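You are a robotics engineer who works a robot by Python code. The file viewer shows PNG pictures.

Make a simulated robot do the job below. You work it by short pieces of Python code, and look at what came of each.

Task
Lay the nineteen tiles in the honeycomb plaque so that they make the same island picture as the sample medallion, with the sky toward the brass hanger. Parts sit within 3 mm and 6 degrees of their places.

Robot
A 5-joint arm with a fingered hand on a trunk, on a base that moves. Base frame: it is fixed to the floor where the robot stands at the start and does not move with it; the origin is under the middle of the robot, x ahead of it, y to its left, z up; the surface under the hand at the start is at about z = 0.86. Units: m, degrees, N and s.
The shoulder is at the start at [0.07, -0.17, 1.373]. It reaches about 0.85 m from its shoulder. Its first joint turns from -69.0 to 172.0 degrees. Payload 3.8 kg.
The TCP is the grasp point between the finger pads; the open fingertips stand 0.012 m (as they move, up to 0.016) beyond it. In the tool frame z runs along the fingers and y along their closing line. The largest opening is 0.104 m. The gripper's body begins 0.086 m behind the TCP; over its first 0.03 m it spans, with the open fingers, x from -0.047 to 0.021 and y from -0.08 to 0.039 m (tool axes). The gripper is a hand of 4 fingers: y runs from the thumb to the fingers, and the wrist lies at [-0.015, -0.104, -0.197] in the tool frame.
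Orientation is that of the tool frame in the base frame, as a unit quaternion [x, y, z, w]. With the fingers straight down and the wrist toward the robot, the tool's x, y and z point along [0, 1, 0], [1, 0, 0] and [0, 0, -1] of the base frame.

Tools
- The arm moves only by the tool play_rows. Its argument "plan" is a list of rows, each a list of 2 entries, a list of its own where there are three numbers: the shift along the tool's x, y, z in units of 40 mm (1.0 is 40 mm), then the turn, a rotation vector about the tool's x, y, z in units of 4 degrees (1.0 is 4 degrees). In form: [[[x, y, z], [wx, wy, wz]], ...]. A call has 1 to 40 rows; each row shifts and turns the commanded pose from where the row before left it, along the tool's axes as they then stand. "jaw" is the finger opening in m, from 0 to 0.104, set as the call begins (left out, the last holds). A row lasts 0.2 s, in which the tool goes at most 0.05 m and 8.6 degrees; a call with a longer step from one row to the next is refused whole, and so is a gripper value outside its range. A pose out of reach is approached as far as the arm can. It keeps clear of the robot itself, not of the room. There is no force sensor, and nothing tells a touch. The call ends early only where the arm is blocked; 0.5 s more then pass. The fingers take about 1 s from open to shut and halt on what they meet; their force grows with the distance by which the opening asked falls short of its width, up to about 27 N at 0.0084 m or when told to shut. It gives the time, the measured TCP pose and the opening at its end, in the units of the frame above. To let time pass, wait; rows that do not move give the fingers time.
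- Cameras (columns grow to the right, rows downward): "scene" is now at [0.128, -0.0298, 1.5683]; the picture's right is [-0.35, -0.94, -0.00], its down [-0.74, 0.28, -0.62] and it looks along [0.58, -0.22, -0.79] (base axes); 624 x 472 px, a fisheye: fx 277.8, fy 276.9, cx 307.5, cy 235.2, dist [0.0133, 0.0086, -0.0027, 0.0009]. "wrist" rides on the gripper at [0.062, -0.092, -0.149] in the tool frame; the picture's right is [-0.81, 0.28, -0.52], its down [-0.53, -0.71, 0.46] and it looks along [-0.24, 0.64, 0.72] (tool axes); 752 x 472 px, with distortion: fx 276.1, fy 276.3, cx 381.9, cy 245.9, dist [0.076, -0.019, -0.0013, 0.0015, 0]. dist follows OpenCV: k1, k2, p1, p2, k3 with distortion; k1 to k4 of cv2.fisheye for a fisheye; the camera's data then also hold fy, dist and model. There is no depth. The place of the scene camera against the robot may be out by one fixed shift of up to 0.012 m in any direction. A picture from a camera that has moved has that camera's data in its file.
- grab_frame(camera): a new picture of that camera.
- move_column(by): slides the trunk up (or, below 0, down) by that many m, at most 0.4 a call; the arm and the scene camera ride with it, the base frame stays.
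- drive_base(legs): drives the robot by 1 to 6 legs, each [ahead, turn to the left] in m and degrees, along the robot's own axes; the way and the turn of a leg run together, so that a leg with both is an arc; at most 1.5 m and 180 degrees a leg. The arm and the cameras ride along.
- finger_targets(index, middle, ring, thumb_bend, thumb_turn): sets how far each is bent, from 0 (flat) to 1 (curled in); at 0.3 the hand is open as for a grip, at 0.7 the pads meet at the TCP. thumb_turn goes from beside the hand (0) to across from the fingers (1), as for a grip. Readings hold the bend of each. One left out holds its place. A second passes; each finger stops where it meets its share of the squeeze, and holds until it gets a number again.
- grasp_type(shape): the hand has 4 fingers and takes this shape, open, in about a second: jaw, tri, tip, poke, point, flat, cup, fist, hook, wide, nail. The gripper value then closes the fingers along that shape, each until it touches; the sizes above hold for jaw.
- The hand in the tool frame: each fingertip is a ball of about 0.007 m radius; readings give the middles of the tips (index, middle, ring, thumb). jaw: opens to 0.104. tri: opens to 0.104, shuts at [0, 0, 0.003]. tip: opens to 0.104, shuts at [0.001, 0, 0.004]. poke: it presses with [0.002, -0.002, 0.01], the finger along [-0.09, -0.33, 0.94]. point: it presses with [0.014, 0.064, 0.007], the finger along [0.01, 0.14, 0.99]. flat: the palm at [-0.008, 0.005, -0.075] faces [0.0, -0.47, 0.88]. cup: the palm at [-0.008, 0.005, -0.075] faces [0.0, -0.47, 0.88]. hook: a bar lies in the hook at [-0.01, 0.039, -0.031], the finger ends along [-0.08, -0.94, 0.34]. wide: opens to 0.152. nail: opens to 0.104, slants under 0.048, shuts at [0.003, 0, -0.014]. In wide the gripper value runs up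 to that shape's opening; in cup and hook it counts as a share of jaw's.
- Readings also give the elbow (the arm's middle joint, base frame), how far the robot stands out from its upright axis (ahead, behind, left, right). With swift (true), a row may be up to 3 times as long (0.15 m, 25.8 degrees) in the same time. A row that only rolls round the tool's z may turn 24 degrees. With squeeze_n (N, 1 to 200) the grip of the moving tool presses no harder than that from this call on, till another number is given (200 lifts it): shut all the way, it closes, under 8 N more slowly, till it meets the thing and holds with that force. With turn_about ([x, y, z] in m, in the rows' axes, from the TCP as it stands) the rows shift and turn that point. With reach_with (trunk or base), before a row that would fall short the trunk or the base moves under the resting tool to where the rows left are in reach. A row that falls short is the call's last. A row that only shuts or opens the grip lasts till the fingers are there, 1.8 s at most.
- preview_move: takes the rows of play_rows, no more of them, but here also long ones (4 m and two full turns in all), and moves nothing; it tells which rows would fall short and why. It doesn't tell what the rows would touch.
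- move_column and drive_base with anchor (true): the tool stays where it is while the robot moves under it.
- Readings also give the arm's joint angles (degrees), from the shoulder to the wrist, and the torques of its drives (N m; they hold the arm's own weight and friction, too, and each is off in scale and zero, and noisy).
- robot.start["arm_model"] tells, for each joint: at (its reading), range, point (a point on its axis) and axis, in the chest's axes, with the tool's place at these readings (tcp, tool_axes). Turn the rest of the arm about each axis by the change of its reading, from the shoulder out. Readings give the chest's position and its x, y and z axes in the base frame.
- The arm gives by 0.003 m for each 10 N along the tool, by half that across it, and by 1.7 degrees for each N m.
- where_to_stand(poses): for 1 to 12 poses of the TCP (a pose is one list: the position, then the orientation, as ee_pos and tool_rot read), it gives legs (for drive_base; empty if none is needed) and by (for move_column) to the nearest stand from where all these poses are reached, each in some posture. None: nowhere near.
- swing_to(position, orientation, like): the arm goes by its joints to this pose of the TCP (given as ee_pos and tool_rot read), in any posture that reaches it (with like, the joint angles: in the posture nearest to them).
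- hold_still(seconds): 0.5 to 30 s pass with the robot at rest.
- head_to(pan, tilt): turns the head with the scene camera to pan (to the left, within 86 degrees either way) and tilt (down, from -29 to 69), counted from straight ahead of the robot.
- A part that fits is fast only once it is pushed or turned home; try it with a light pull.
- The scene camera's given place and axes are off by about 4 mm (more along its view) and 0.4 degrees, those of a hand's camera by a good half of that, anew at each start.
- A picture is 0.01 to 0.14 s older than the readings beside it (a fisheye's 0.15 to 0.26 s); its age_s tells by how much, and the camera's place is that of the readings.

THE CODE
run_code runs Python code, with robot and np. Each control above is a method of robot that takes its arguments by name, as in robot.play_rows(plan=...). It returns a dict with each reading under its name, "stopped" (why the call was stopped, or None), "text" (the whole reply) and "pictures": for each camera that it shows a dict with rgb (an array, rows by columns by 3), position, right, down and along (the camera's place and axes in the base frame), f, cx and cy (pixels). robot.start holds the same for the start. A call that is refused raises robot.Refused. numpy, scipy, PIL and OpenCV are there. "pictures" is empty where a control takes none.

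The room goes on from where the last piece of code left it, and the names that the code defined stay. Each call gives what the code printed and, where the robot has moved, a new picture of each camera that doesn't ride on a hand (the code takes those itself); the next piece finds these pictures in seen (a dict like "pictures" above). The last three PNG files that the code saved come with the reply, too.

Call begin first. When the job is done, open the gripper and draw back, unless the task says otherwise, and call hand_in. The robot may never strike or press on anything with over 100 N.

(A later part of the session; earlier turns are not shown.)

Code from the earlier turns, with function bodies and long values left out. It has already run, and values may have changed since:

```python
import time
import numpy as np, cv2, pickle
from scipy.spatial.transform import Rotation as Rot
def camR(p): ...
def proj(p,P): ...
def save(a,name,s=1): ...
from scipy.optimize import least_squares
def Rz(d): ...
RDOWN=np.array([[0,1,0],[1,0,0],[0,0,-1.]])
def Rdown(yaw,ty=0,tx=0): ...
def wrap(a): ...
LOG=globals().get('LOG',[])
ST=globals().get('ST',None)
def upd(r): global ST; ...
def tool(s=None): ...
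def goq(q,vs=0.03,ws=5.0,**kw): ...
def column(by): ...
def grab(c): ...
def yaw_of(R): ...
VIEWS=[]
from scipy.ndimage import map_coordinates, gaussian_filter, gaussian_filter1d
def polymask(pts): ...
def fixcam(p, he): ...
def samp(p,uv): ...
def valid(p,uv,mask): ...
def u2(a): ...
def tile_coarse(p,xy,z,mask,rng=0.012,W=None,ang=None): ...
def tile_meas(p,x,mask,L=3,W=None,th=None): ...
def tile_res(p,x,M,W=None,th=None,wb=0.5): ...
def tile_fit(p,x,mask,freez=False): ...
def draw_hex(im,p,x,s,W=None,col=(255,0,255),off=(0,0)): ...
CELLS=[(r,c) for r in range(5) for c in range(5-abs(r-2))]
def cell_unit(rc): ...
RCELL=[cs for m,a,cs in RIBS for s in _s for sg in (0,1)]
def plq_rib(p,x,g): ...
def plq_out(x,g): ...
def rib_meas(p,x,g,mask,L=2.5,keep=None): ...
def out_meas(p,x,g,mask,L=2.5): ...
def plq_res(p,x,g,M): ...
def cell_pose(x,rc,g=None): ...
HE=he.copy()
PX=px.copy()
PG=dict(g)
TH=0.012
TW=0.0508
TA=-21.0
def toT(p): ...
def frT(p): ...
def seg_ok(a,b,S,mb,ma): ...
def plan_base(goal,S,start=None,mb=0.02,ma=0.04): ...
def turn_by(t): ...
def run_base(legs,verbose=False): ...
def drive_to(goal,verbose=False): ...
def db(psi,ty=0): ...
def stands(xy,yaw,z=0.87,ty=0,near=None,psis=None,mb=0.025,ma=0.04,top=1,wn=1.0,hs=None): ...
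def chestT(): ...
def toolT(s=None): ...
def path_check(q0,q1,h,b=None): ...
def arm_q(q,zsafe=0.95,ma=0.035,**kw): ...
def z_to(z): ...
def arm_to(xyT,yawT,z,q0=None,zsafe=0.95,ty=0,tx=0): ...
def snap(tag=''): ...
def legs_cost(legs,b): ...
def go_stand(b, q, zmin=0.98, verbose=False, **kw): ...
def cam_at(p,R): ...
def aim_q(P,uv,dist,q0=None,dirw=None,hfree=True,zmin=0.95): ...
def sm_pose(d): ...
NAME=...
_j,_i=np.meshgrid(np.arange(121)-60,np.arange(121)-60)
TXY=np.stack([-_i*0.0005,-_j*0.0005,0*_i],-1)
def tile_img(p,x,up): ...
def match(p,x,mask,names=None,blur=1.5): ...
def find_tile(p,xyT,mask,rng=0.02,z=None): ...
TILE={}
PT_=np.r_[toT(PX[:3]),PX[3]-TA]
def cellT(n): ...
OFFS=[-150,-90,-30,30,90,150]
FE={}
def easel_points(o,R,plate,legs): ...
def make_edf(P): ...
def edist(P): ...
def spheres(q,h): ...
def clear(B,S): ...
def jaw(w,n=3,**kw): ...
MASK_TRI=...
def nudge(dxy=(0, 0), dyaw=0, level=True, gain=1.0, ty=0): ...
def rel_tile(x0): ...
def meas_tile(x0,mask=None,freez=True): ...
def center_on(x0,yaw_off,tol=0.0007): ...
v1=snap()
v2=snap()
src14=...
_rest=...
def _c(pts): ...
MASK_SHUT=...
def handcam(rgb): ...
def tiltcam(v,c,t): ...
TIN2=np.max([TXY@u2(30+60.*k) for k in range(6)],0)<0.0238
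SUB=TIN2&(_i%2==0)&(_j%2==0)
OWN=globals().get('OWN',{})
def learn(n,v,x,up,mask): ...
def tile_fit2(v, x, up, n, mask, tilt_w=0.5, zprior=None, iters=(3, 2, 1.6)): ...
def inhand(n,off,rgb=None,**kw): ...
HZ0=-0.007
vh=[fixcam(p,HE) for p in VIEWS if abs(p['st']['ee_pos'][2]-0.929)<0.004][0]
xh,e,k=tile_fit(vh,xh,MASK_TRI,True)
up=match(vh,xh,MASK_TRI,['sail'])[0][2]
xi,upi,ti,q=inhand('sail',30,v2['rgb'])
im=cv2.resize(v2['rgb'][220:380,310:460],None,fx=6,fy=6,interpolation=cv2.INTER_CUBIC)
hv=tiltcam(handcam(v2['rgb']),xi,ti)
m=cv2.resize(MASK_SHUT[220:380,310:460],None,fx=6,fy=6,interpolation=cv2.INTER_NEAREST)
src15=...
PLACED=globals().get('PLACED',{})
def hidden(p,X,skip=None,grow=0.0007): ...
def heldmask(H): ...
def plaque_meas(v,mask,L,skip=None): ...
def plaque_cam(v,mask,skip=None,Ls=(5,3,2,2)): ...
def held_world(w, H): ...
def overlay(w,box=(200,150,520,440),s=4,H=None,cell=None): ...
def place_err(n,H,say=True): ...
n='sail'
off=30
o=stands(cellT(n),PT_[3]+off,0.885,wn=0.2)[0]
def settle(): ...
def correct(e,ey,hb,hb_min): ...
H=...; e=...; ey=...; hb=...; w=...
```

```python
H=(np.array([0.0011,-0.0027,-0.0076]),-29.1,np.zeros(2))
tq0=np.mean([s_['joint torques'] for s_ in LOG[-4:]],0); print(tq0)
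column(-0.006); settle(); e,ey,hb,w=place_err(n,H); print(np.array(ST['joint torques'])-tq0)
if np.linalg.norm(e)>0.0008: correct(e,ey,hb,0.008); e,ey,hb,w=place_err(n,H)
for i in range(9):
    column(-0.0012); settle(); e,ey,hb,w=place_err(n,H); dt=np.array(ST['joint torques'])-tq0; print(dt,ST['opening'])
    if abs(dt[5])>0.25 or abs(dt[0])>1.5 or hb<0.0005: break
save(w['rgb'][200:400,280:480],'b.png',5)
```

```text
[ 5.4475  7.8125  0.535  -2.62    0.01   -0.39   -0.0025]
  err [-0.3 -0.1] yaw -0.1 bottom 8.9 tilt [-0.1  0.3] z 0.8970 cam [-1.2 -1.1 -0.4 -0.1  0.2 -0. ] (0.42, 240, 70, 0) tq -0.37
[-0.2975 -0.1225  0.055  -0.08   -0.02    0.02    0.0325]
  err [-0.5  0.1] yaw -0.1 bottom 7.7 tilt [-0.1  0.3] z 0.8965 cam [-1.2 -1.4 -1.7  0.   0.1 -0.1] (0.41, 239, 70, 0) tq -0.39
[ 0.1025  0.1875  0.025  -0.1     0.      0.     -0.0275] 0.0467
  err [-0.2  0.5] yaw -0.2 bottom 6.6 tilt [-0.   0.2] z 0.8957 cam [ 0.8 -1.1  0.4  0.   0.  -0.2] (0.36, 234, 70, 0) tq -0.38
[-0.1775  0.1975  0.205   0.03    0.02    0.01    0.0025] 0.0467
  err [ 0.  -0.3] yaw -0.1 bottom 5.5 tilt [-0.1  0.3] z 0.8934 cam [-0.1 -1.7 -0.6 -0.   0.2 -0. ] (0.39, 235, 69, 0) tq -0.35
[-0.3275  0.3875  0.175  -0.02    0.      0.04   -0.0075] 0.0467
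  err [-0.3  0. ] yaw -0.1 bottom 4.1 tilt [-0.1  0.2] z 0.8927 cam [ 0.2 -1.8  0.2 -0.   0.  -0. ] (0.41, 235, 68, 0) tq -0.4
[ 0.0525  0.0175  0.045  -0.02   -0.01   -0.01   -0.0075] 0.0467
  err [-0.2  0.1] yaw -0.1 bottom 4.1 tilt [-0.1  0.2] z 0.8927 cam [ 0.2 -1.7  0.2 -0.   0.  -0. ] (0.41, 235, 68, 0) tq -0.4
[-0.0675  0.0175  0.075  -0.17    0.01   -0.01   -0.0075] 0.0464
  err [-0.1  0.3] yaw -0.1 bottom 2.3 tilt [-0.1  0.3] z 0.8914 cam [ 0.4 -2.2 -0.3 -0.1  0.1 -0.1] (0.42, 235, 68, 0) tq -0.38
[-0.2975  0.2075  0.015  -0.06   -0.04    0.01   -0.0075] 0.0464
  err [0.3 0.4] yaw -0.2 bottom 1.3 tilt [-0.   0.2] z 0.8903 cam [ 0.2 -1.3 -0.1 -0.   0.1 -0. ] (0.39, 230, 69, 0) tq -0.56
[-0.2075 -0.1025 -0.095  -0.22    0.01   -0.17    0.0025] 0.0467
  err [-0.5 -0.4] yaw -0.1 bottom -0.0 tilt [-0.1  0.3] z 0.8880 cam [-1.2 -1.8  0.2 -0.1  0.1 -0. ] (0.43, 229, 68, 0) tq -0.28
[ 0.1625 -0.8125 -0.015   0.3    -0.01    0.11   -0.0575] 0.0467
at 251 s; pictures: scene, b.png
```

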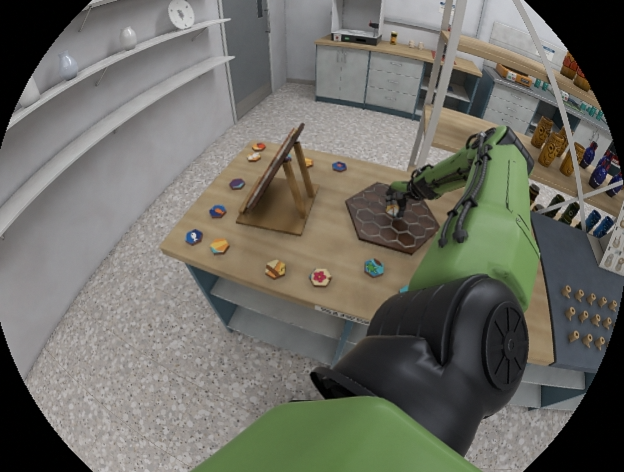

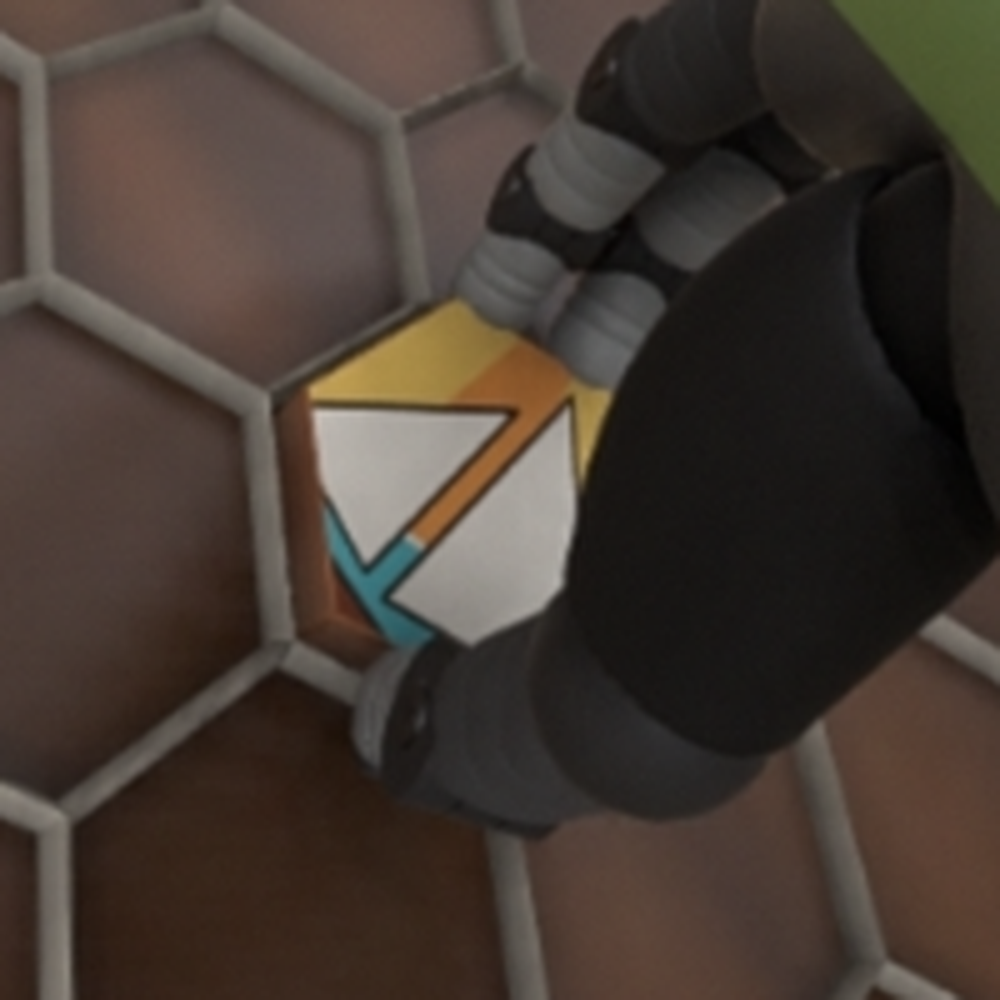

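```python
jaw(0.064,4); print(ST['opening'])
column(0.05); settle()
def check_placed(n,mask=None,say=True):
    mask=MASK_TRI|MASK_SHUT if mask is None else mask
    c=cell_pose(PX,NAME[n]); PLACED.setdefault(n,np.r_[c[:2],c[2]+TH,PX[3]])
    v=snap('check '+n); w,d,q=plaque_cam(v,mask,skip=n)
    x,up,t,qq=tile_fit2(w,PLACED[n][:3],PLACED[n][3],n,mask,tilt_w=0.3,iters=(4,3,2,1.6))
    x2,up2,t2,qq2=tile_fit2(w,np.r_[x[:2],c[2]+TH],up,n,mask,tilt_w=10,zprior=(c[2]+TH,20))
    if say: print(n,'free: off',np.round((x-c-[0,0,TH])*1000,1),'turn %.1f'%wrap(up-PX[3]),'tilt',np.round(t,1),np.round(qq,2),'| flat: off',np.round((x2-c)[:2]*1000,1),'turn %.1f'%wrap(up2-PX[3]),np.round(qq2,2),'cam',np.round(d,1),q)
    PLACED[n]=np.r_[x2[:2],c[2]+TH,up2]
    return w
w=check_placed('sail'); save(overlay(w,(200,170,500,420),4),'a.png')
ims=[]
for dxy,dy,z in [((0,-0.06),0,0.92),((0.03,-0.11),-8,0.93),((-0.05,-0.1),30,0.93),((-0.02,0.0),45,0.95),((-0.08,-0.03),10,0.91)]:
    try: arm_to(cellT('sail')+dxy,30+dy,z,zsafe=0.92)
    except RuntimeError as ex: print(ex); continue
    w=check_placed('sail'); ims.append(w['rgb'])
ims+= [ims[0]*0]*(4-len(ims)); save(np.vstack([np.hstack(ims[:2]),np.hstack(ims[2:4])]),'b.png')
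```

```text
0.0625
sail free: off [-0.   0.2  0.7] turn 0.5 tilt [-0.5  0.3] [   0.51   45.      0.26 1652.  ] | flat: off [0.3 0.1] turn 0.5 [   0.52   45.      0.26 1653.  ] cam [-1.6 -1.1  0.5 -0.   0.3 -0.1] (0.33, 261, 77, 0)
sail free: off [ 0.3 -0.2  0.1] turn 0.8 tilt [ 0.4 -0.1] [   0.44   48.      0.21 1945.  ] | flat: off [ 0.3 -0.2] turn 0.7 [   0.44   49.      0.21 1945.  ] cam [ 1.1 -1.5  0.1  0.2 -0.2  0.1] (0.41, 320, 84, 0)
sail free: off [ 0.1 -0.4  0.3] turn 0.8 tilt [ 0.6 -0.1] [   0.47   56.      0.16 1945.  ] | flat: off [ 0.2 -0.3] turn 0.7 [   0.52   56.      0.17 1945.  ] cam [-0.1 -1.3 -0.2  0.1 -0.2  0.2] (0.34, 339, 74, 0)
sail free: off [ 0.2 -0.1 -0.1] turn 1.6 tilt [1.  0.2] [   0.49   20.      0.45 1277.  ] | flat: off [ 0.3 -0.1] turn 1.0 [   0.51   21.      0.46 1274.  ] cam [ 2.1  0.3  0.7  0.  -0.2  0.1] (0.18, 259, 48, 0)
sail free: off [ 0.5 -0.2 -0.4] turn 0.8 tilt [ 0.8 -0.5] [   0.4    29.      0.33 1322.  ] | flat: off [ 0.2 -0.3] turn 0.6 [   0.42   29.      0.33 1318.  ] cam [-0.8  0.7  0.5  0.2  0.3 -0.2] (0.35, 268, 76, 0)
numpy/_core/fromnumeric.py:3860: RuntimeWarning: Mean of empty slice.
  return _methods._mean(a, axis=axis, dtype=dtype,
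numpy/_core/_methods.py:144: RuntimeWarning: invalid value encountered in scalar divide
  ret = ret.dtype.type(ret / rcount)
sail free: off [ 0.2 -0.3  0. ] turn 0.6 tilt [0. 0.] [nan  0. nan  0.] | flat: off [ 0.2 -0.3] turn 0.6 [nan  0. nan  0.] cam [-0.8  0.2 -0.6 -0.   0.1 -0.1] (0.26, 219, 56, 0)
at 272 s; pictures: scene, a.png, b.png
```

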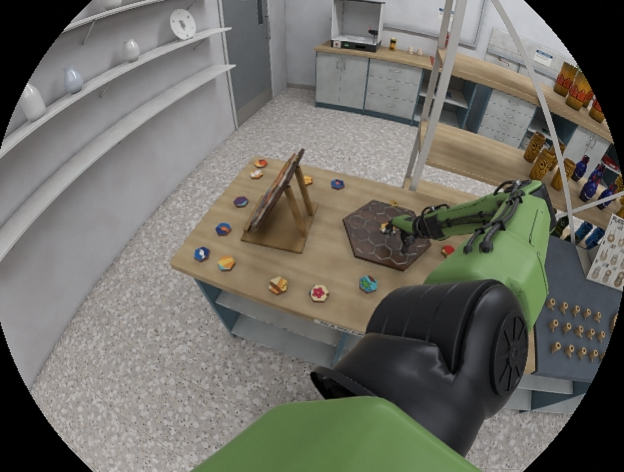

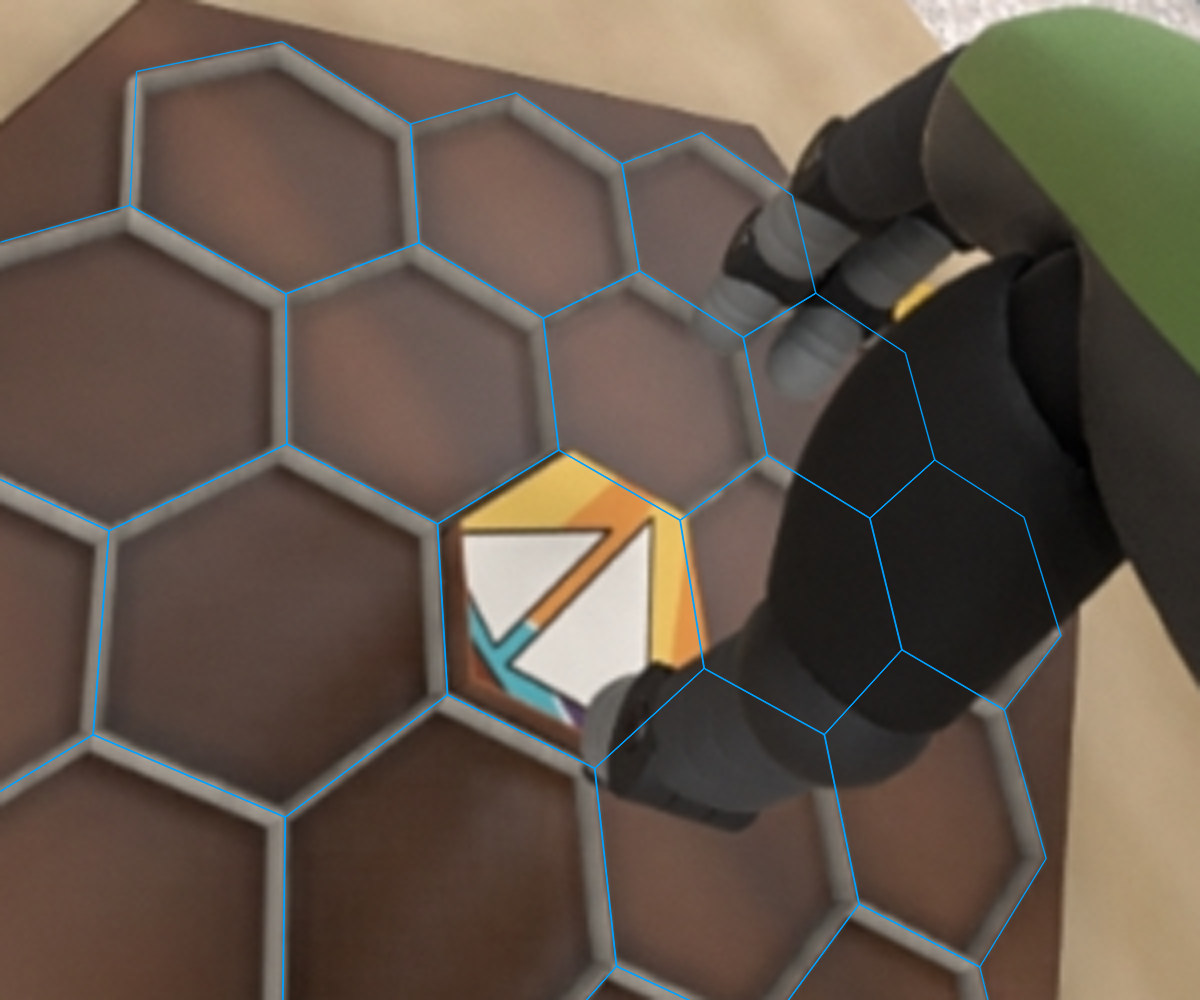

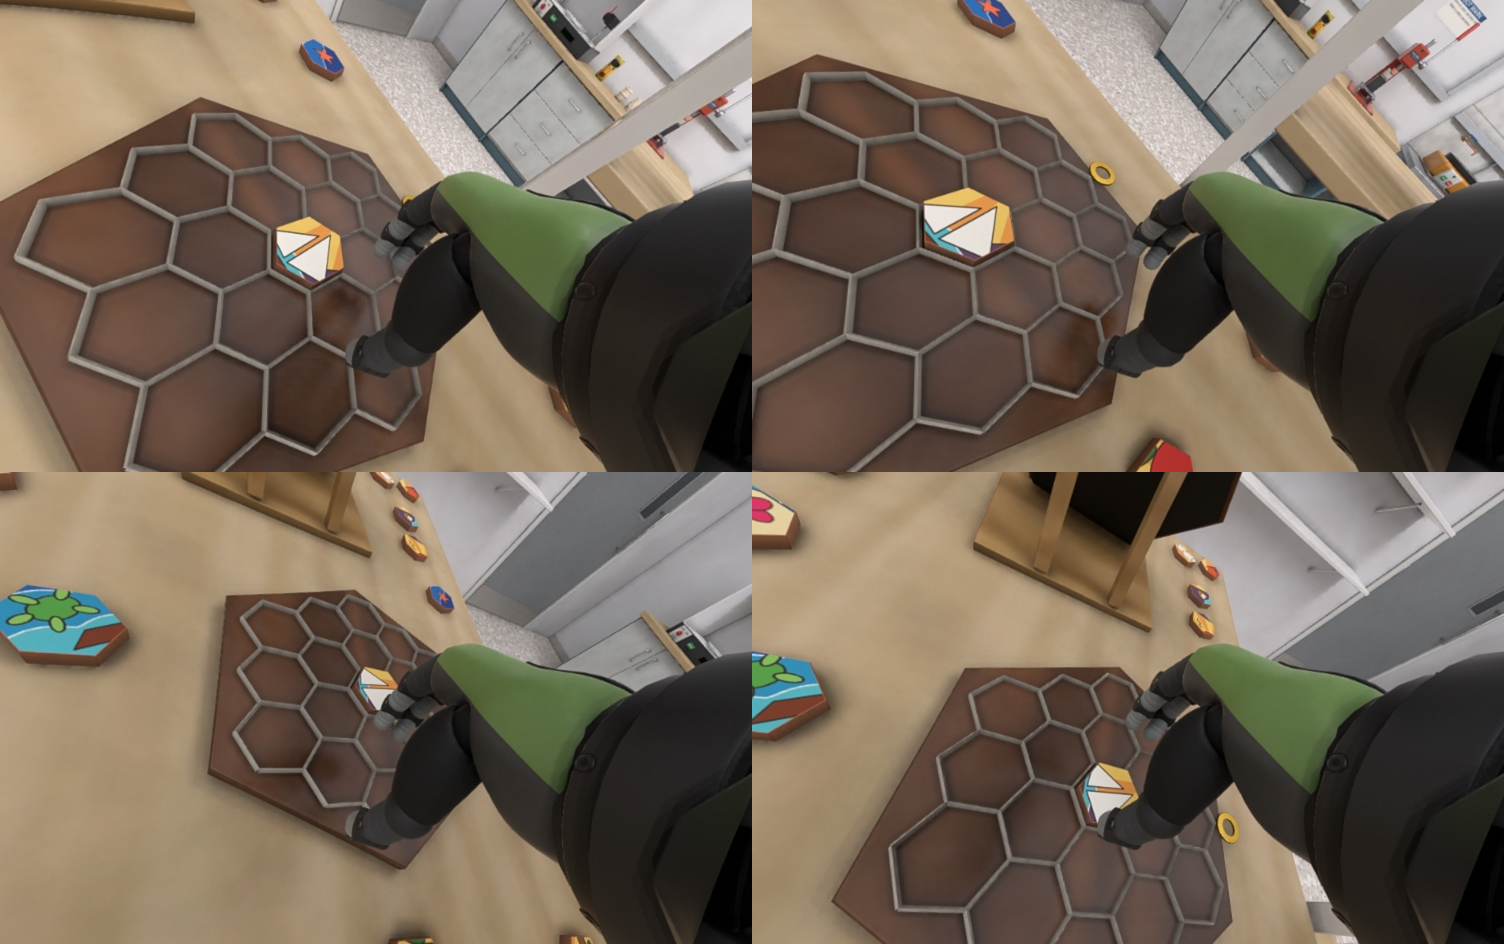

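```python
import itertools, random, math
CN={rc:n for n,rc in NAME.items()}
def nbrs(n,off):
    c=cell_unit(NAME[n]); out=[]
    for s in (0,180):
        t=c+u2(off+s)
        for rc in CELLS:
            if np.linalg.norm(cell_unit(rc)-t)<0.01: out.append(CN[rc])
    return out
OPT={}
for n in NAME:
    if n=='sail': continue
    OPT[n]=[]
    for off in OFFS:
        a,b=FE[n,off]
        if not b or b[0][0]>2.6: continue
        c=(0.6 if b[0][1][0]>0.9 else 0)+0.3*(b[0][0]-1.2)
        direct=bool(a) and a[0][0]<2.3 and n!='crown'
        c+=0.2*(a[0][0]-1.1) if direct else 0.8
        OPT[n].append((c,off,direct,nbrs(n,off)))
def cost(order,det=False):
    done={'sail'}; tot=0; out=[]
    for n in order:
        c,off,direct,k=min((o[0]+[0,1.0,1.15][sum(m in done for m in o[3])],o[1],o[2],sum(m in done for m in o[3])) for o in OPT[n])
        tot+=c; done.add(n); out.append((n,off,direct,k))
    return (tot,out) if det else tot
best=None; random.seed(1)
for rep in range(6):
    order=list(OPT); random.shuffle(order); c=cost(order)
    for it in range(12000):
        T=0.4*(1-it/12000)+0.01; o2=order[:]; i=random.randrange(18); o2.insert(random.randrange(18),o2.pop(i)); c2=cost(o2)
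        if c2<c or random.random()<math.exp((c-c2)/T): order,c=o2,c2
    print(round(c,2))
    if best is None or c<best[0]: best=(c,order)
for r_ in cost(best[1],True)[1]: print(r_,NAME[r_[0]],nbrs(r_[0],r_[1]))
```

```text
7.62
7.62
7.82
7.62
7.62
7.62
('palm', 30, False, 0) (0, 0) ['red']
('wfish', 30, True, 0) (4, 2) ['turtle']
('cloud', 30, True, 0) (0, 2) ['lava']
('turtle', 90, True, 0) (3, 2) ['sea', 'yfish']
('trunk', 90, True, 0) (2, 0) ['ray']
('star', 90, True, 0) (4, 0) ['ofish']
('yfish', 30, True, 0) (3, 3) ['purple']
('lava', 90, True, 0) (1, 3) ['bird1']
('ray', 30, True, 0) (2, 1) ['crown', 'sea']
('flower', 90, True, 0) (3, 0) ['sea']
('bird1', 30, True, 0) (1, 2) ['bird2', 'purple']
('ofish', 30, True, 0) (4, 1) ['sea']
('bird2', -30, True, 0) (0, 1) ['red']
('house', 90, True, 0) (2, 4) ['purple']
('crown', 90, False, 0) (1, 0) ['red']
('purple', 30, False, 2) (2, 3) ['bird1', 'yfish']
('sea', 90, True, 2) (3, 1) ['flower', 'turtle']
('red', 30, True, 2) (1, 1) ['palm', 'sail']
at 272 s; pictures: none, as the robot has not moved
```

```python
src16=r'''
import warnings; warnings.filterwarnings('ignore')
HGRIP=np.array([0.0011,0.0,-0.0073]); ZGRIP=0.8752; HELD=None
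def settle(): upd(robot.hold_still(seconds=0.5))
def correct(e,ey,hb,hb_min,ty=0):
    tilt=np.degrees(Rot.from_matrix(tool()[1]@Rdown(yaw_of(tool()[1]),ty).T).magnitude())
    q,dz=nudge(e,ey if abs(ey)>0.5 else 0,level=tilt>0.7,ty=ty)
    if hb+dz<hb_min: column(hb_min-hb-dz)
    goq(q); settle()
def approach(n,off,zh=0.94,ma=0.025,o=None):
    if o is None:
        os_=stands(TILE[n][:2],TILE[n][2]+off,wn=0.15,ma=ma)
        if not os_: raise RuntimeError('no stand')
        o=os_[0]
    print('stand',np.round(o[1],3),'psi',o[3],'room %.1f clear %.3f'%(o[4],o[6]))
    jaw(0.076,1); go_stand(o[1],o[2]); arm_to(TILE[n][:2],TILE[n][2]+off,zh,zsafe=0.93)
def identify(n,off):
    v=snap('hover '+n); x,sc,e,k=find_tile(v,TILE[n][:2],MASK_TRI,0.018,z=0.8677)
    m=match(v,x,MASK_TRI); print('seen',np.round(toT(x[:3]),4),'%.1f %.2f'%(sc,e),k,[(round(a,2),b,round(c-TA,1)) for a,b,c in m[:3]])
    if m[0][1]!=n or m[0][0]>0.9 or abs(wrap(m[0][2]-TA-TILE[n][2]))>20: save(v['rgb'],'a.png',2); raise RuntimeError('not the expected tile')
    learn(n,v,x,m[0][2],MASK_TRI); TILE[n]=np.r_[toT(x[:2]),wrap(m[0][2]-TA)]; return v
def tile_now(n,zw=1.0):
    v=snap('pick '+n); x,up,t,q=tile_fit2(v,np.r_[frT(TILE[n][:2]),0.8679],TILE[n][2]+TA,n,MASK_TRI,tilt_w=10,zprior=(0.8679,zw),iters=(4,3,2,1.6))
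    p,R=tool(); rel=RDOWN@R.T@(x-p); return x,up,rel,q,v
def grip(n,off,hgrip=HGRIP):
    global HELD
    e=frT(TILE[n][:2])-tool()[0][:2]; correct(e,float(wrap(TILE[n][2]+TA+off-yaw_of(tool()[1]))),0.05,0.03)
    z_to(0.892); settle()
    for it in range(6):
        x,up,rel,q,v=tile_now(n); p,R=tool(); yw=yaw_of(R)
        e=x[:2]-p[:2]-(Rz(yw)@hgrip)[:2]; ey=float(wrap(up+off-yw))
        print('  pick err',np.round(e*1000,1),'yaw %.1f'%ey,'z tile %.4f'%x[2],np.round(q,2))
        if np.linalg.norm(e)<0.001 and abs(ey)<1.0: break
        correct(e,ey,p[2]-0.872,0.017)
    else:
        if np.linalg.norm(e)>0.002: raise RuntimeError('no convergence')
    column(rel[2]-hgrip[2]+0.0015); settle()
    for it in range(3):
        x,up,rel,q,v=tile_now(n); print('  at grip',np.round(rel*1000,1),'z',ST['ee_pos'][2],'tq',ST['joint torques'][5])
        if abs(rel[2]-hgrip[2])<0.0006: break
        column(rel[2]-hgrip[2]); settle()
    if np.abs(rel[:2]-hgrip[:2]).max()>0.003: raise RuntimeError('off centre')
    jaw(0.0,1,squeeze_n=9); settle(); column(0.012); column(0.03); settle()
    HELD=dict(n=n,off=off,z=rel[2]); return held(True)
def held(first=False):
    n,off=HELD['n'],HELD['off']; rgb=grab('wrist')['rgb']; HELD['rgb']=rgb
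    if not 0.043<ST['opening']<0.051: raise RuntimeError('opening %s'%ST['opening'])
    Hf=inhand(n,off,rgb,tilt_w=0.3); H=inhand(n,off,rgb,tilt_w=3,zprior=(HELD['z'],2.0))
    print('  in hand',np.round(H[0]*1000,1),'%.1f'%(H[1]+off),np.round(H[3],2),'| free',np.round(Hf[0]*1000,1),np.round(Hf[2],1),'open',ST['opening'],'tips y',[f[1] for f in ST['fingertips']])
    if np.abs(Hf[2]).max()>4 or H[3][2]>0.8: save(rgb[200:400,280:480],'a.png',5); raise RuntimeError('tile not flat in hand')
    HELD['H']=H; return H
def hand_pic(H=None):
    H=H or HELD['H']; im=cv2.resize(HELD['rgb'][220:380,310:460],None,fx=4,fy=4,interpolation=cv2.INTER_CUBIC); hv=tiltcam(handcam(None),H[0],H[2])
    draw_hex(im,hv,np.r_[H[0],H[1]+30],4,off=(310,220)); return im
def carry(n,o=None):
    off=HELD['off']
    if o is None: o=stands(cellT(n),PT_[3]+off,0.885,wn=0.15,ma=0.035)[0]
    print('stand',np.round(o[1],3),'psi',o[3],'room %.1f clear %.3f'%(o[4],o[6]))
    go_stand(o[1],o[2]); arm_to(cellT(n),PT_[3]+off,0.94,zsafe=0.935)
def align(n,last=0.016):
    H=held(); e,ey,hb,w=place_err(n,H)
    if np.linalg.norm(e)>0.012: raise RuntimeError('far off')
    correct(e,ey,hb,0.03); e,ey,hb,w=place_err(n,H)
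    column(last+0.001-hb); settle(); e,ey,hb,w=place_err(n,H)
    for it in range(7):
        if np.linalg.norm(e)<0.0006 and abs(ey)<0.8: break
        correct(e*0.85,ey,hb,last-0.002); e,ey,hb,w=place_err(n,H)
    else:
        if np.linalg.norm(e)>0.001: raise RuntimeError('no convergence')
    return e,ey,hb,w
def lower(n,hb,final=0.0022):
    H=HELD['H']; tq0=np.mean([s_['joint torques'] for s_ in LOG[-2:]],0)
    column(0.0085-hb); settle(); e,ey,hb,w=place_err(n,H)
    for it in range(3):
        if np.linalg.norm(e)<0.0009: break
        correct(e*0.8,ey,hb,0.0075); e,ey,hb,w=place_err(n,H)
    for it in range(5):
        column(max(final-hb,-0.0035)); settle(); e,ey,hb,w=place_err(n,H); dt=np.array(ST['joint torques'])-tq0
        if hb<final+0.0008: break
        if abs(dt[5])>0.45: print('contact',dt); break
    if hb>0.0045: raise RuntimeError('stuck high')
    return w
def let_go(n):
    global HELD
    jaw(0.063,4); column(0.055); settle(); HELD=None; TILE.pop(n,None)
    return check_placed(n)
def check_placed(n,mask=None,say=True):
    mask=MASK_TRI|MASK_SHUT if mask is None else mask
    c=cell_pose(PX,NAME[n]); PLACED.setdefault(n,np.r_[c[:2],c[2]+TH,PX[3]])
    v=snap('check '+n); w,d,q=plaque_cam(v,mask,skip=n)
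    x,up,t,qq=tile_fit2(w,PLACED[n][:3],PLACED[n][3],n,mask,tilt_w=0.3,iters=(4,3,2,1.6))
    x2,up2,t2,qq2=tile_fit2(w,np.r_[x[:2],c[2]+TH],up,n,mask,tilt_w=10,zprior=(c[2]+TH,20))
    if say: print(n,'free: off',np.round((x-c-[0,0,TH])*1000,1),'turn %.1f'%wrap(up-PX[3]),'tilt',np.round(t,1),np.round(qq,2),'| flat: off',np.round((x2-c)[:2]*1000,1),'turn %.1f'%wrap(up2-PX[3]),np.round(qq2,2),'cam',np.round(d,1),q)
    PLACED[n]=np.r_[x2[:2],c[2]+TH,up2]
    return w
def pick(n,off,**kw):
    approach(n,off,**kw); identify(n,off); return grip(n,off)
def lay(n):
    carry(n); e,ey,hb,w=align(n); w1=lower(n,hb); w=let_go(n)
    save(np.hstack([cv2.resize(w1['rgb'][170:420,220:500],None,fx=2,fy=2,interpolation=cv2.INTER_CUBIC),cv2.resize(w['rgb'],(796,500))]),'lay_%s.png'%n)
'''
open('h16.py','w').write(src16); exec(src16)
TILE.pop('sail',None)
t=time.time(); pick('wfish',30); save(hand_pic(),'a.png'); print(time.time()-t)
```

```text
stand [-0.385 -0.505 87.267] psi 85.0 room 6.0 clear 0.066
seen [ 0.0718 -0.0991  0.8677] 9.9 0.38 32 [(0.5, 'wfish', 143.0), (2.19, 'star', 143.0), (2.33, 'wfish', -37.0)]
  pick err [2.3 1.8] yaw 0.2 z tile 0.8676 [   0.32   36.      0.22 1654.  ]
  pick err [-0.9 -1.8] yaw 0.1 z tile 0.8669 [   0.37   42.      0.2  1768.  ]
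  pick err [-0.7  0.8] yaw 0.0 z tile 0.8674 [   0.29   37.      0.21 1694.  ]
  pick err [0.1 0.8] yaw 0.0 z tile 0.8677 [   0.33   39.      0.22 1722.  ]
  at grip [ 1.1 -0.  -8.9] z 0.8759 tq 0.42
  at grip [ 0.3 -1.  -6.2] z 0.8745 tq 0.44
  at grip [  0.3   1.1 -10. ] z 0.8764 tq 0.43
  in hand [ 3.2 -3.1 -7.1] -1.5 [   0.35   26.      0.33 1349.  ] | free [ 3.  -3.  -6.8] [ 0.7 -0.6] open 0.0467 tips y [0.0313, 0.0309, -0.0051, -0.0303]
44.91262984275818
at 304 s; pictures: scene, a.png
```

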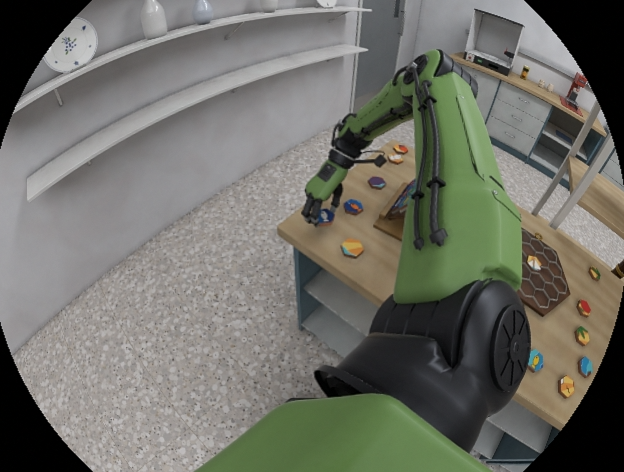

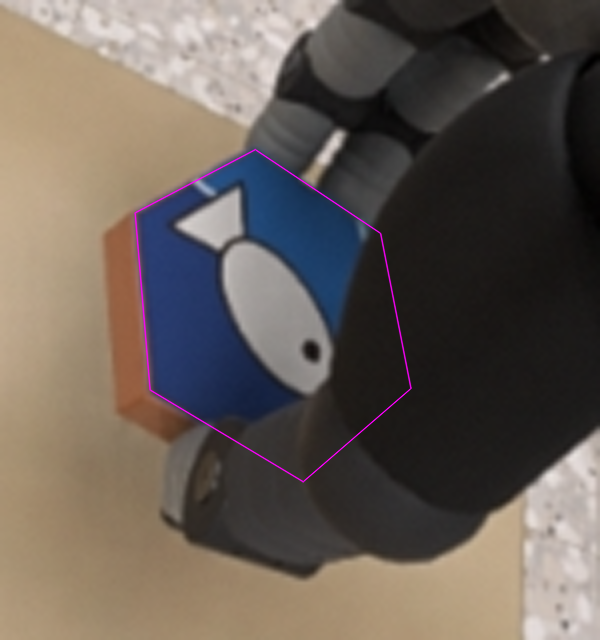

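```python
HELD['z']=-0.0071
t=time.time(); lay('wfish'); print(time.time()-t)
```

```text
stand [-0.393 -0.562 54.845] psi -25.0 room 24.6 clear 0.275
  in hand [ 3.1 -3.  -6.2] -0.4 [   0.39   25.      0.28 1316.  ] | free [ 2.7 -2.8 -5.7] [-0.8  0.9] open 0.047 tips y [0.0309, 0.031, -0.0031, -0.0314]
  err [-4.4  1.4] yaw 0.6 bottom 51.5 tilt [0.2 0.2] z 0.9394 cam [-0.5  0.4 -0.1  0.1 -0.1 -0. ] (0.27, 227, 59, 20) tq -0.04
  err [-0.8  0.1] yaw -0.2 bottom 47.8 tilt [0.2 0.2] z 0.9352 cam [-0.4  0.2  0.4  0.1  0.  -0. ] (0.27, 216, 59, 18) tq -0.06
  err [-0.7  0.4] yaw -0.1 bottom 16.8 tilt [0.2 0.1] z 0.9048 cam [-0.1  1.  -0.3  0.3 -0.   0.1] (0.26, 216, 56, 19) tq -0.05
  err [-0.2 -0.5] yaw -0.1 bottom 16.2 tilt [0.2 0.1] z 0.9042 cam [ 0.2  0.2  0.5  0.1 -0.  -0. ] (0.25, 214, 56, 18) tq -0.02
  err [-0.3  0.1] yaw -0.1 bottom 8.4 tilt [0.2 0.1] z 0.8971 cam [-0.5  0.2 -1.1  0.2 -0.   0. ] (0.28, 213, 57, 19) tq -0.06
  err [-0.5  0.1] yaw -0.1 bottom 5.2 tilt [0.3 0.1] z 0.8932 cam [ 0.7  0.2  0.7  0.1 -0.   0.1] (0.28, 209, 57, 19) tq -0.06
  err [ 0.2 -0.4] yaw -0.1 bottom 2.3 tilt [0.1 0.1] z 0.8900 cam [ 1.  -0.8 -1.4  0.1 -0.   0.2] (0.29, 208, 57, 19) tq -0.03
wfish free: off [-0.7  0.2  0.6] turn -0.0 tilt [0. 0.] [   0.32   45.      0.21 1672.  ] | flat: off [-0.3  0.1] turn -0.1 [   0.3    45.      0.21 1673.  ] cam [ 1.   0.6 -0.2  0.1  0.1 -0. ] (0.27, 223, 59, 21)
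62.08327078819275
at 337 s; pictures: scene, lay_wfish.png
```

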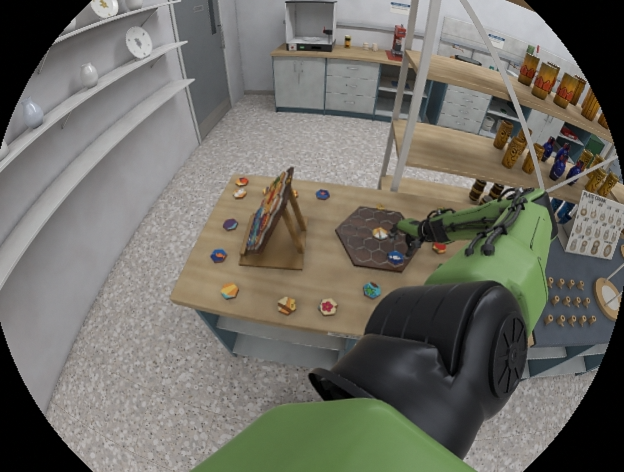

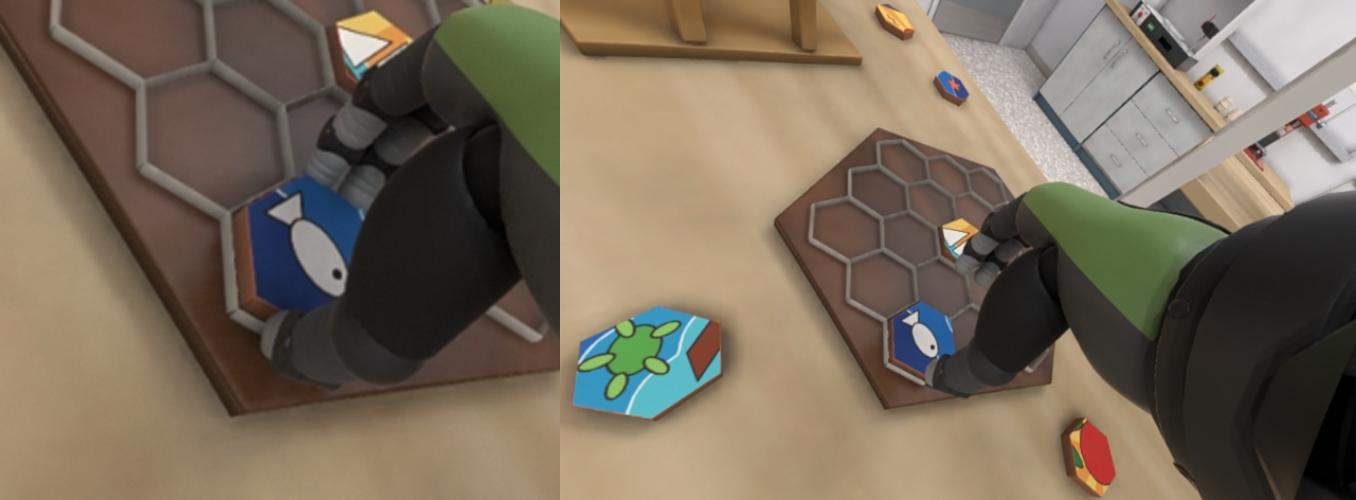

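```python
src17=r'''
HGRIP=np.array([0.002,0.001,-0.0068])
def grip(n,off,hgrip=None):
    global HELD
    hgrip=HGRIP if hgrip is None else hgrip
    e=frT(TILE[n][:2])-tool()[0][:2]-(Rz(yaw_of(tool()[1]))@hgrip)[:2]; correct(e,float(wrap(TILE[n][2]+TA+off-yaw_of(tool()[1]))),0.05,0.03)
    z_to(0.892); settle()
    for it in range(6):
        x,up,rel,q,v=tile_now(n); p,R=tool(); yw=yaw_of(R)
        e=x[:2]-p[:2]-(Rz(yw)@hgrip)[:2]; ey=float(wrap(up+off-yw))
        print('  pick err',np.round(e*1000,1),'yaw %.1f'%ey,'z tile %.4f'%x[2],np.round(q,2))
        if np.linalg.norm(e)<0.0012 and abs(ey)<1.0: break
        correct(e*0.85,ey,p[2]-0.872,0.017)
    else:
        if np.linalg.norm(e)>0.002: raise RuntimeError('no convergence')
    column(0.5*(rel[2]-hgrip[2])+0.5*(ZGRIP-p[2])); settle()
    for it in range(4):
        x,up,rel,q,v=tile_now(n); print('  at grip',np.round(rel*1000,1),'z',ST['ee_pos'][2],'tq',ST['joint torques'][5])
        dz=0.7*(rel[2]-hgrip[2])+0.3*(ZGRIP-ST['ee_pos'][2])
        if abs(dz)<0.0008 or it==3: break
        column(dz*0.8); settle()
    if np.abs(rel[:2]-hgrip[:2]).max()>0.003 or abs(dz)>0.0017: raise RuntimeError('off centre')
    jaw(0.0,1,squeeze_n=9); settle(); column(0.012); column(0.03); settle()
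    HELD=dict(n=n,off=off,z=rel[2]); return held(True)
'''
open('h17.py','w').write(src17); exec(src17)
t=time.time(); pick('turtle',90); save(hand_pic(),'a.png'); lay('turtle'); print(time.time()-t)
```

```text
stand [-0.447 -0.512 49.829] psi -10.0 room 27.9 clear 0.182
seen [ 0.1578 -0.6375  0.8677] 10.2 0.40 35 [(0.49, 'turtle', -50.4), (2.07, 'sea', 9.6), (2.23, 'purple', 69.6)]
  pick err [ 0.  -1.1] yaw 0.0 z tile 0.8674 [   0.35   40.      0.29 1782.  ]
  at grip [ 2.8  1.  -6.7] z 0.8743 tq 0.09
  in hand [-0.   1.1 -6.5] -1.5 [   0.44   27.      0.4  1545.  ] | free [-0.3  1.2 -6.1] [0.4 0.1] open 0.046 tips y [0.0285, 0.0277, -0.0039, -0.0339]
stand [-0.383 -0.764 69.845] psi 20.0 room 18.5 clear 0.226
  in hand [-0.6  0.4 -6.4] -1.2 [   0.45   27.      0.24 1509.  ] | free [-0.7  0.5 -6.3] [ 0.2 -0.4] open 0.0456 tips y [0.0278, 0.0283, -0.0039, -0.0341]
  err [-0.5  2.9] yaw 1.1 bottom 51.7 tilt [-0.7 -0.2] z 0.9400 cam [-1.5  1.1 -1.2  0.2  0.4 -0.1] (0.34, 193, 57, 35) tq 0.2
  err [-1.1 -0.4] yaw -0.1 bottom 53.6 tilt [-0.4 -0.2] z 0.9425 cam [-0.1  2.7 -0.5  0.1  0.3 -0.1] (0.32, 189, 55, 35) tq 0.19
  err [-0.9 -0.1] yaw -0.2 bottom 17.1 tilt [-0.4 -0.3] z 0.9049 cam [ 0.7  1.2  0.   0.2  0.2 -0.1] (0.34, 176, 52, 35) tq 0.2
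  err [-0.5 -0.7] yaw -0.1 bottom 16.6 tilt [-0.4 -0.2] z 0.9047 cam [ 1.4  1.2 -1.7  0.1  0.4 -0.1] (0.33, 175, 52, 35) tq 0.22
  err [ 0.6 -0.3] yaw -0.1 bottom 15.3 tilt [-0.4 -0.2] z 0.9032 cam [ 0.   2.2  0.4  0.1  0.3 -0.1] (0.33, 173, 51, 35) tq 0.21
  err [ 0.5 -0.1] yaw -0.2 bottom 15.9 tilt [-0.3 -0.3] z 0.9040 cam [ 0.5  1.   0.4  0.   0.4 -0.1] (0.33, 175, 52, 35) tq 0.21
  err [0.1 0.1] yaw -0.1 bottom 8.7 tilt [-0.4 -0.2] z 0.8969 cam [-0.9  1.2 -0.2  0.1  0.4 -0.1] (0.34, 169, 51, 36) tq 0.19
  err [0.3 0.5] yaw -0.1 bottom 5.7 tilt [-0.4 -0.2] z 0.8935 cam [ 0.3  1.5  0.1  0.2  0.4 -0.2] (0.33, 164, 51, 33) tq 0.24
  err [-0.4  0.2] yaw -0.2 bottom 1.8 tilt [-0.3 -0.3] z 0.8895 cam [-0.4  1.9  0.9  0.1  0.3 -0.1] (0.32, 161, 51, 32) tq -0.05
turtle free: off [-0.1 -0.4  0.4] turn 0.3 tilt [ 0.7 -0.4] [   0.39   40.      0.22 1733.  ] | flat: off [ 0.1 -0.3] turn 0.1 [   0.47   39.      0.22 1734.  ] cam [ 0.4  0.5 -0.6  0.2  0.3 -0.1] (0.31, 203, 55, 39)
95.76771712303162
at 394 s; pictures: scene, a.png, lay_turtle.png
```

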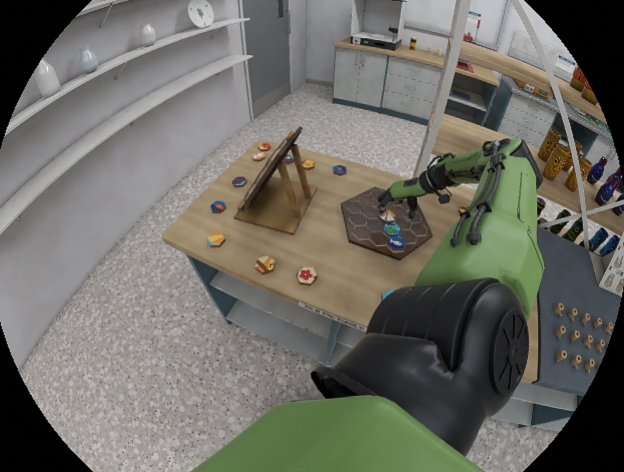

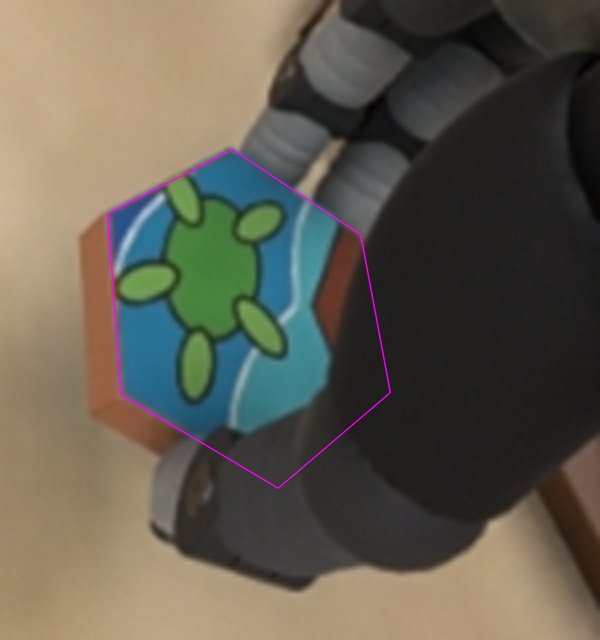

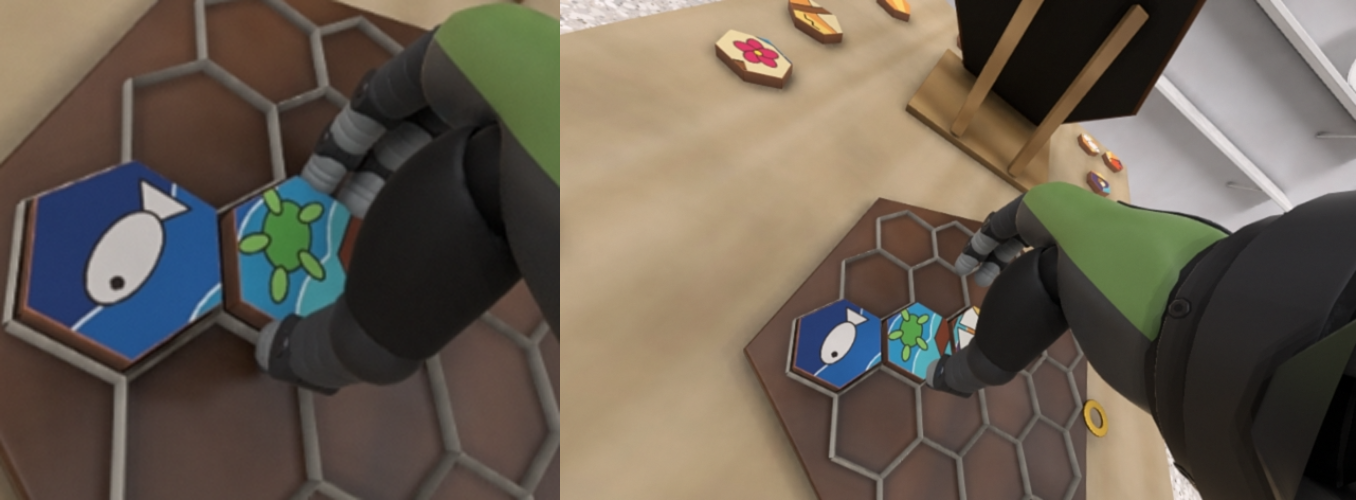

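```python
pick('yfish',30); save(hand_pic(),'a.png'); lay('yfish')
```

```text
stand [-0.42  -0.828 67.14 ] psi 45.0 room 6.1 clear 0.244
seen [ 0.1032 -0.749   0.8677] 13.7 0.16 42 [(0.58, 'yfish', 82.1), (2.08, 'ofish', -97.9), (2.34, 'star', 82.1)]
  pick err [-2.5  0.3] yaw -0.2 z tile 0.8688 [   0.23   42.      0.21 1791.  ]
  pick err [ 0.9 -0.2] yaw -0.2 z tile 0.8671 [   0.23   38.      0.22 1660.  ]
  at grip [ 2.1 -2.5 -7.3] z 0.8753 tq 0.43
Traceback (most recent call last):
  File "code47", line 2, in <module>
    pick('yfish',30); save(hand_pic(),'a.png'); lay('yfish')
    ~~~~^^^^^^^^^^^^
RuntimeError: off centre
at 411 s; pictures: scene
```

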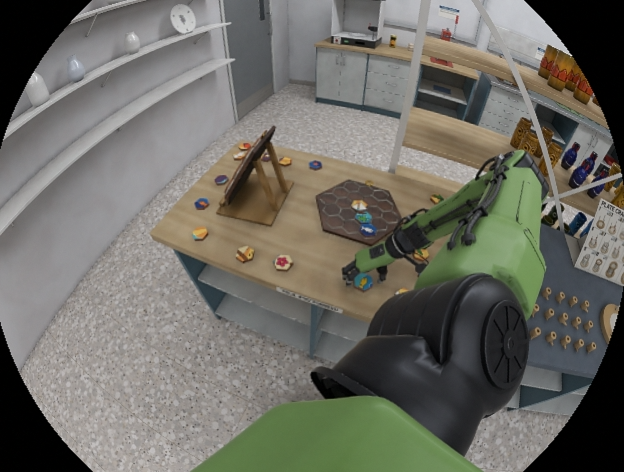

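```python
assert HELD is None and 'yfish' in PLACED
pick('trunk',90); save(hand_pic(),'a.png'); lay('trunk')
```

```text
Traceback (most recent call last):
  File "code48", line 2, in <module>
    assert HELD is None and 'yfish' in PLACED
           ^^^^^^^^^^^^^^^^^^^^^^^^^^^^^^^^^^
AssertionError
at 411 s; pictures: none, as the robot has not moved
```

```python
src17=r'''
HGRIP=np.array([0.002,0.001,-0.0068])
def grip(n,off,hgrip=None):
    hgrip=HGRIP if hgrip is None else hgrip
    e=frT(TILE[n][:2])-tool()[0][:2]-(Rz(yaw_of(tool()[1]))@hgrip)[:2]; correct(e,float(wrap(TILE[n][2]+TA+off-yaw_of(tool()[1]))),0.05,0.03)
    z_to(0.892); settle()
    for it in range(6):
        x,up,rel,q,v=tile_now(n); p,R=tool(); yw=yaw_of(R)
        e=x[:2]-p[:2]-(Rz(yw)@hgrip)[:2]; ey=float(wrap(up+off-yw))
        print('  pick err',np.round(e*1000,1),'yaw %.1f'%ey,'z tile %.4f'%x[2],np.round(q,2))
        if np.linalg.norm(e)<0.0012 and abs(ey)<1.0: break
        correct(e*0.7,ey,p[2]-0.872,0.017)
    else:
        if np.linalg.norm(e)>0.002: raise RuntimeError('no convergence')
    column(0.5*(rel[2]-hgrip[2])+0.5*(ZGRIP-p[2])); settle()
    return grip_end(n,off,hgrip)
def grip_end(n,off,hgrip):
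    global HELD
    for it in range(8):
        x,up,rel,q,v=tile_now(n); print('  at grip',np.round(rel*1000,1),'z',ST['ee_pos'][2],'tq',ST['joint torques'][5])
        dz=0.7*(rel[2]-hgrip[2])+0.3*(ZGRIP-ST['ee_pos'][2]); d=rel-hgrip
        if it==7: break
        if np.abs(d[:2]).max()>0.002: correct((Rz(yaw_of(tool()[1]))@d)[:2]*0.7,0,-dz,-0.0005); continue
        if abs(dz)<0.0008+0.0001*it: break
        column(dz*0.8); settle()
    if np.abs(d[:2]).max()>0.003 or abs(dz)>0.0017: raise RuntimeError('off centre')
    jaw(0.0,1,squeeze_n=9); settle(); column(0.012); column(0.03); settle()
    HELD=dict(n=n,off=off,z=rel[2]); return held(True)
'''
open('h17.py','w').write(src17); exec(src17)
grip_end('yfish',30,HGRIP); save(hand_pic(),'a.png'); lay('yfish')
```

```text
at grip [ 2.1 -2.5 -7.3] z 0.8753 tq 0.43
  at grip [ 1.9  0.4 -7.9] z 0.8756 tq 0.43
Traceback (most recent call last):
  File "code49", line 32, in <module>
    grip_end('yfish',30,HGRIP); save(hand_pic(),'a.png'); lay('yfish')
    ~~~~~~~~^^^^^^^^^^^^^^^^^^
RuntimeError: opening 0.0002
at 418 s; pictures: scene
```

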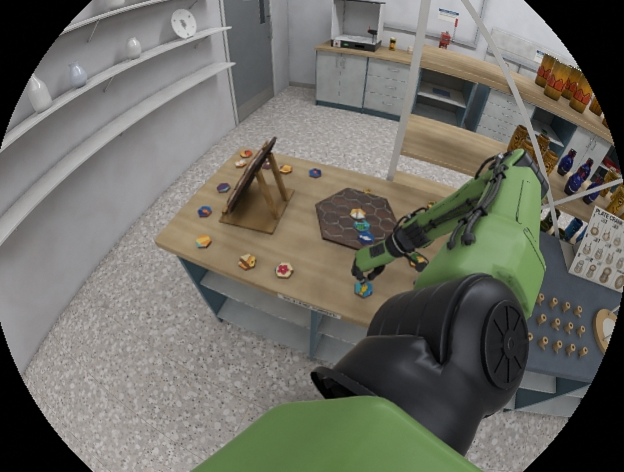

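```python
for s_ in LOG[-7:]: print(s_['time_s'],s_['opening'],s_['ee_pos'],s_['fingertips'])
HELD=None; old=TILE['yfish'].copy()
jaw(0.076,5); z_to(0.94); settle()
v=identify('yfish',30); print(TILE['yfish']-old); save(v['rgb'],'a.png',1.5)
```

```text
412.0 0.0784 [0.3934, -0.4953, 0.8756] [[0.0091, 0.0449, 0.0041], [-0.0092, 0.0451, 0.0039], [-0.0243, -0.0065, -0.0554], [0.0003, -0.0459, 0.0028]]
412.5 0.0784 [0.3935, -0.4952, 0.8756] [[0.0091, 0.0449, 0.0041], [-0.0092, 0.0451, 0.0039], [-0.0243, -0.0065, -0.0554], [0.0003, -0.0459, 0.0028]]
414.8 0.0462 [0.3935, -0.4954, 0.8756] [[0.0075, 0.0289, 0.0044], [-0.0091, 0.0273, 0.0044], [-0.0257, -0.0063, -0.0603], [0.0, -0.0338, 0.0029]]
415.3 0.0455 [0.3935, -0.4953, 0.8756] [[0.0075, 0.0289, 0.0044], [-0.0091, 0.0273, 0.0044], [-0.025, -0.006, -0.0653], [0.0, -0.0338, 0.0029]]
416.2 0.0311 [0.3937, -0.4948, 0.8884] [[0.0076, 0.0205, 0.0032], [-0.0096, 0.0189, 0.0029], [-0.0256, -0.0054, -0.0636], [0.0007, -0.0203, 0.0011]]
417.6 0.0002 [0.3939, -0.4965, 0.9188] [[0.0088, 0.0051, 0.0032], [-0.0099, 0.0036, 0.0044], [-0.0251, -0.0067, -0.0542], [0.001, -0.0081, 0.0033]]
418.1 0.0002 [0.3939, -0.4942, 0.9188] [[0.0089, 0.0028, 0.0039], [-0.0085, 0.0027, 0.0033], [-0.0255, -0.0067, -0.0577], [-0.0003, -0.0058, 0.0024]]
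seen [ 0.1069 -0.7567  0.8677] 10.8 0.26 34 [(0.6, 'yfish', 77.8), (2.0, 'ofish', -102.2), (2.27, 'yfish', -102.2)]
[ 0.0037 -0.0076 -4.288 ]
at 421 s; pictures: scene, a.png
```

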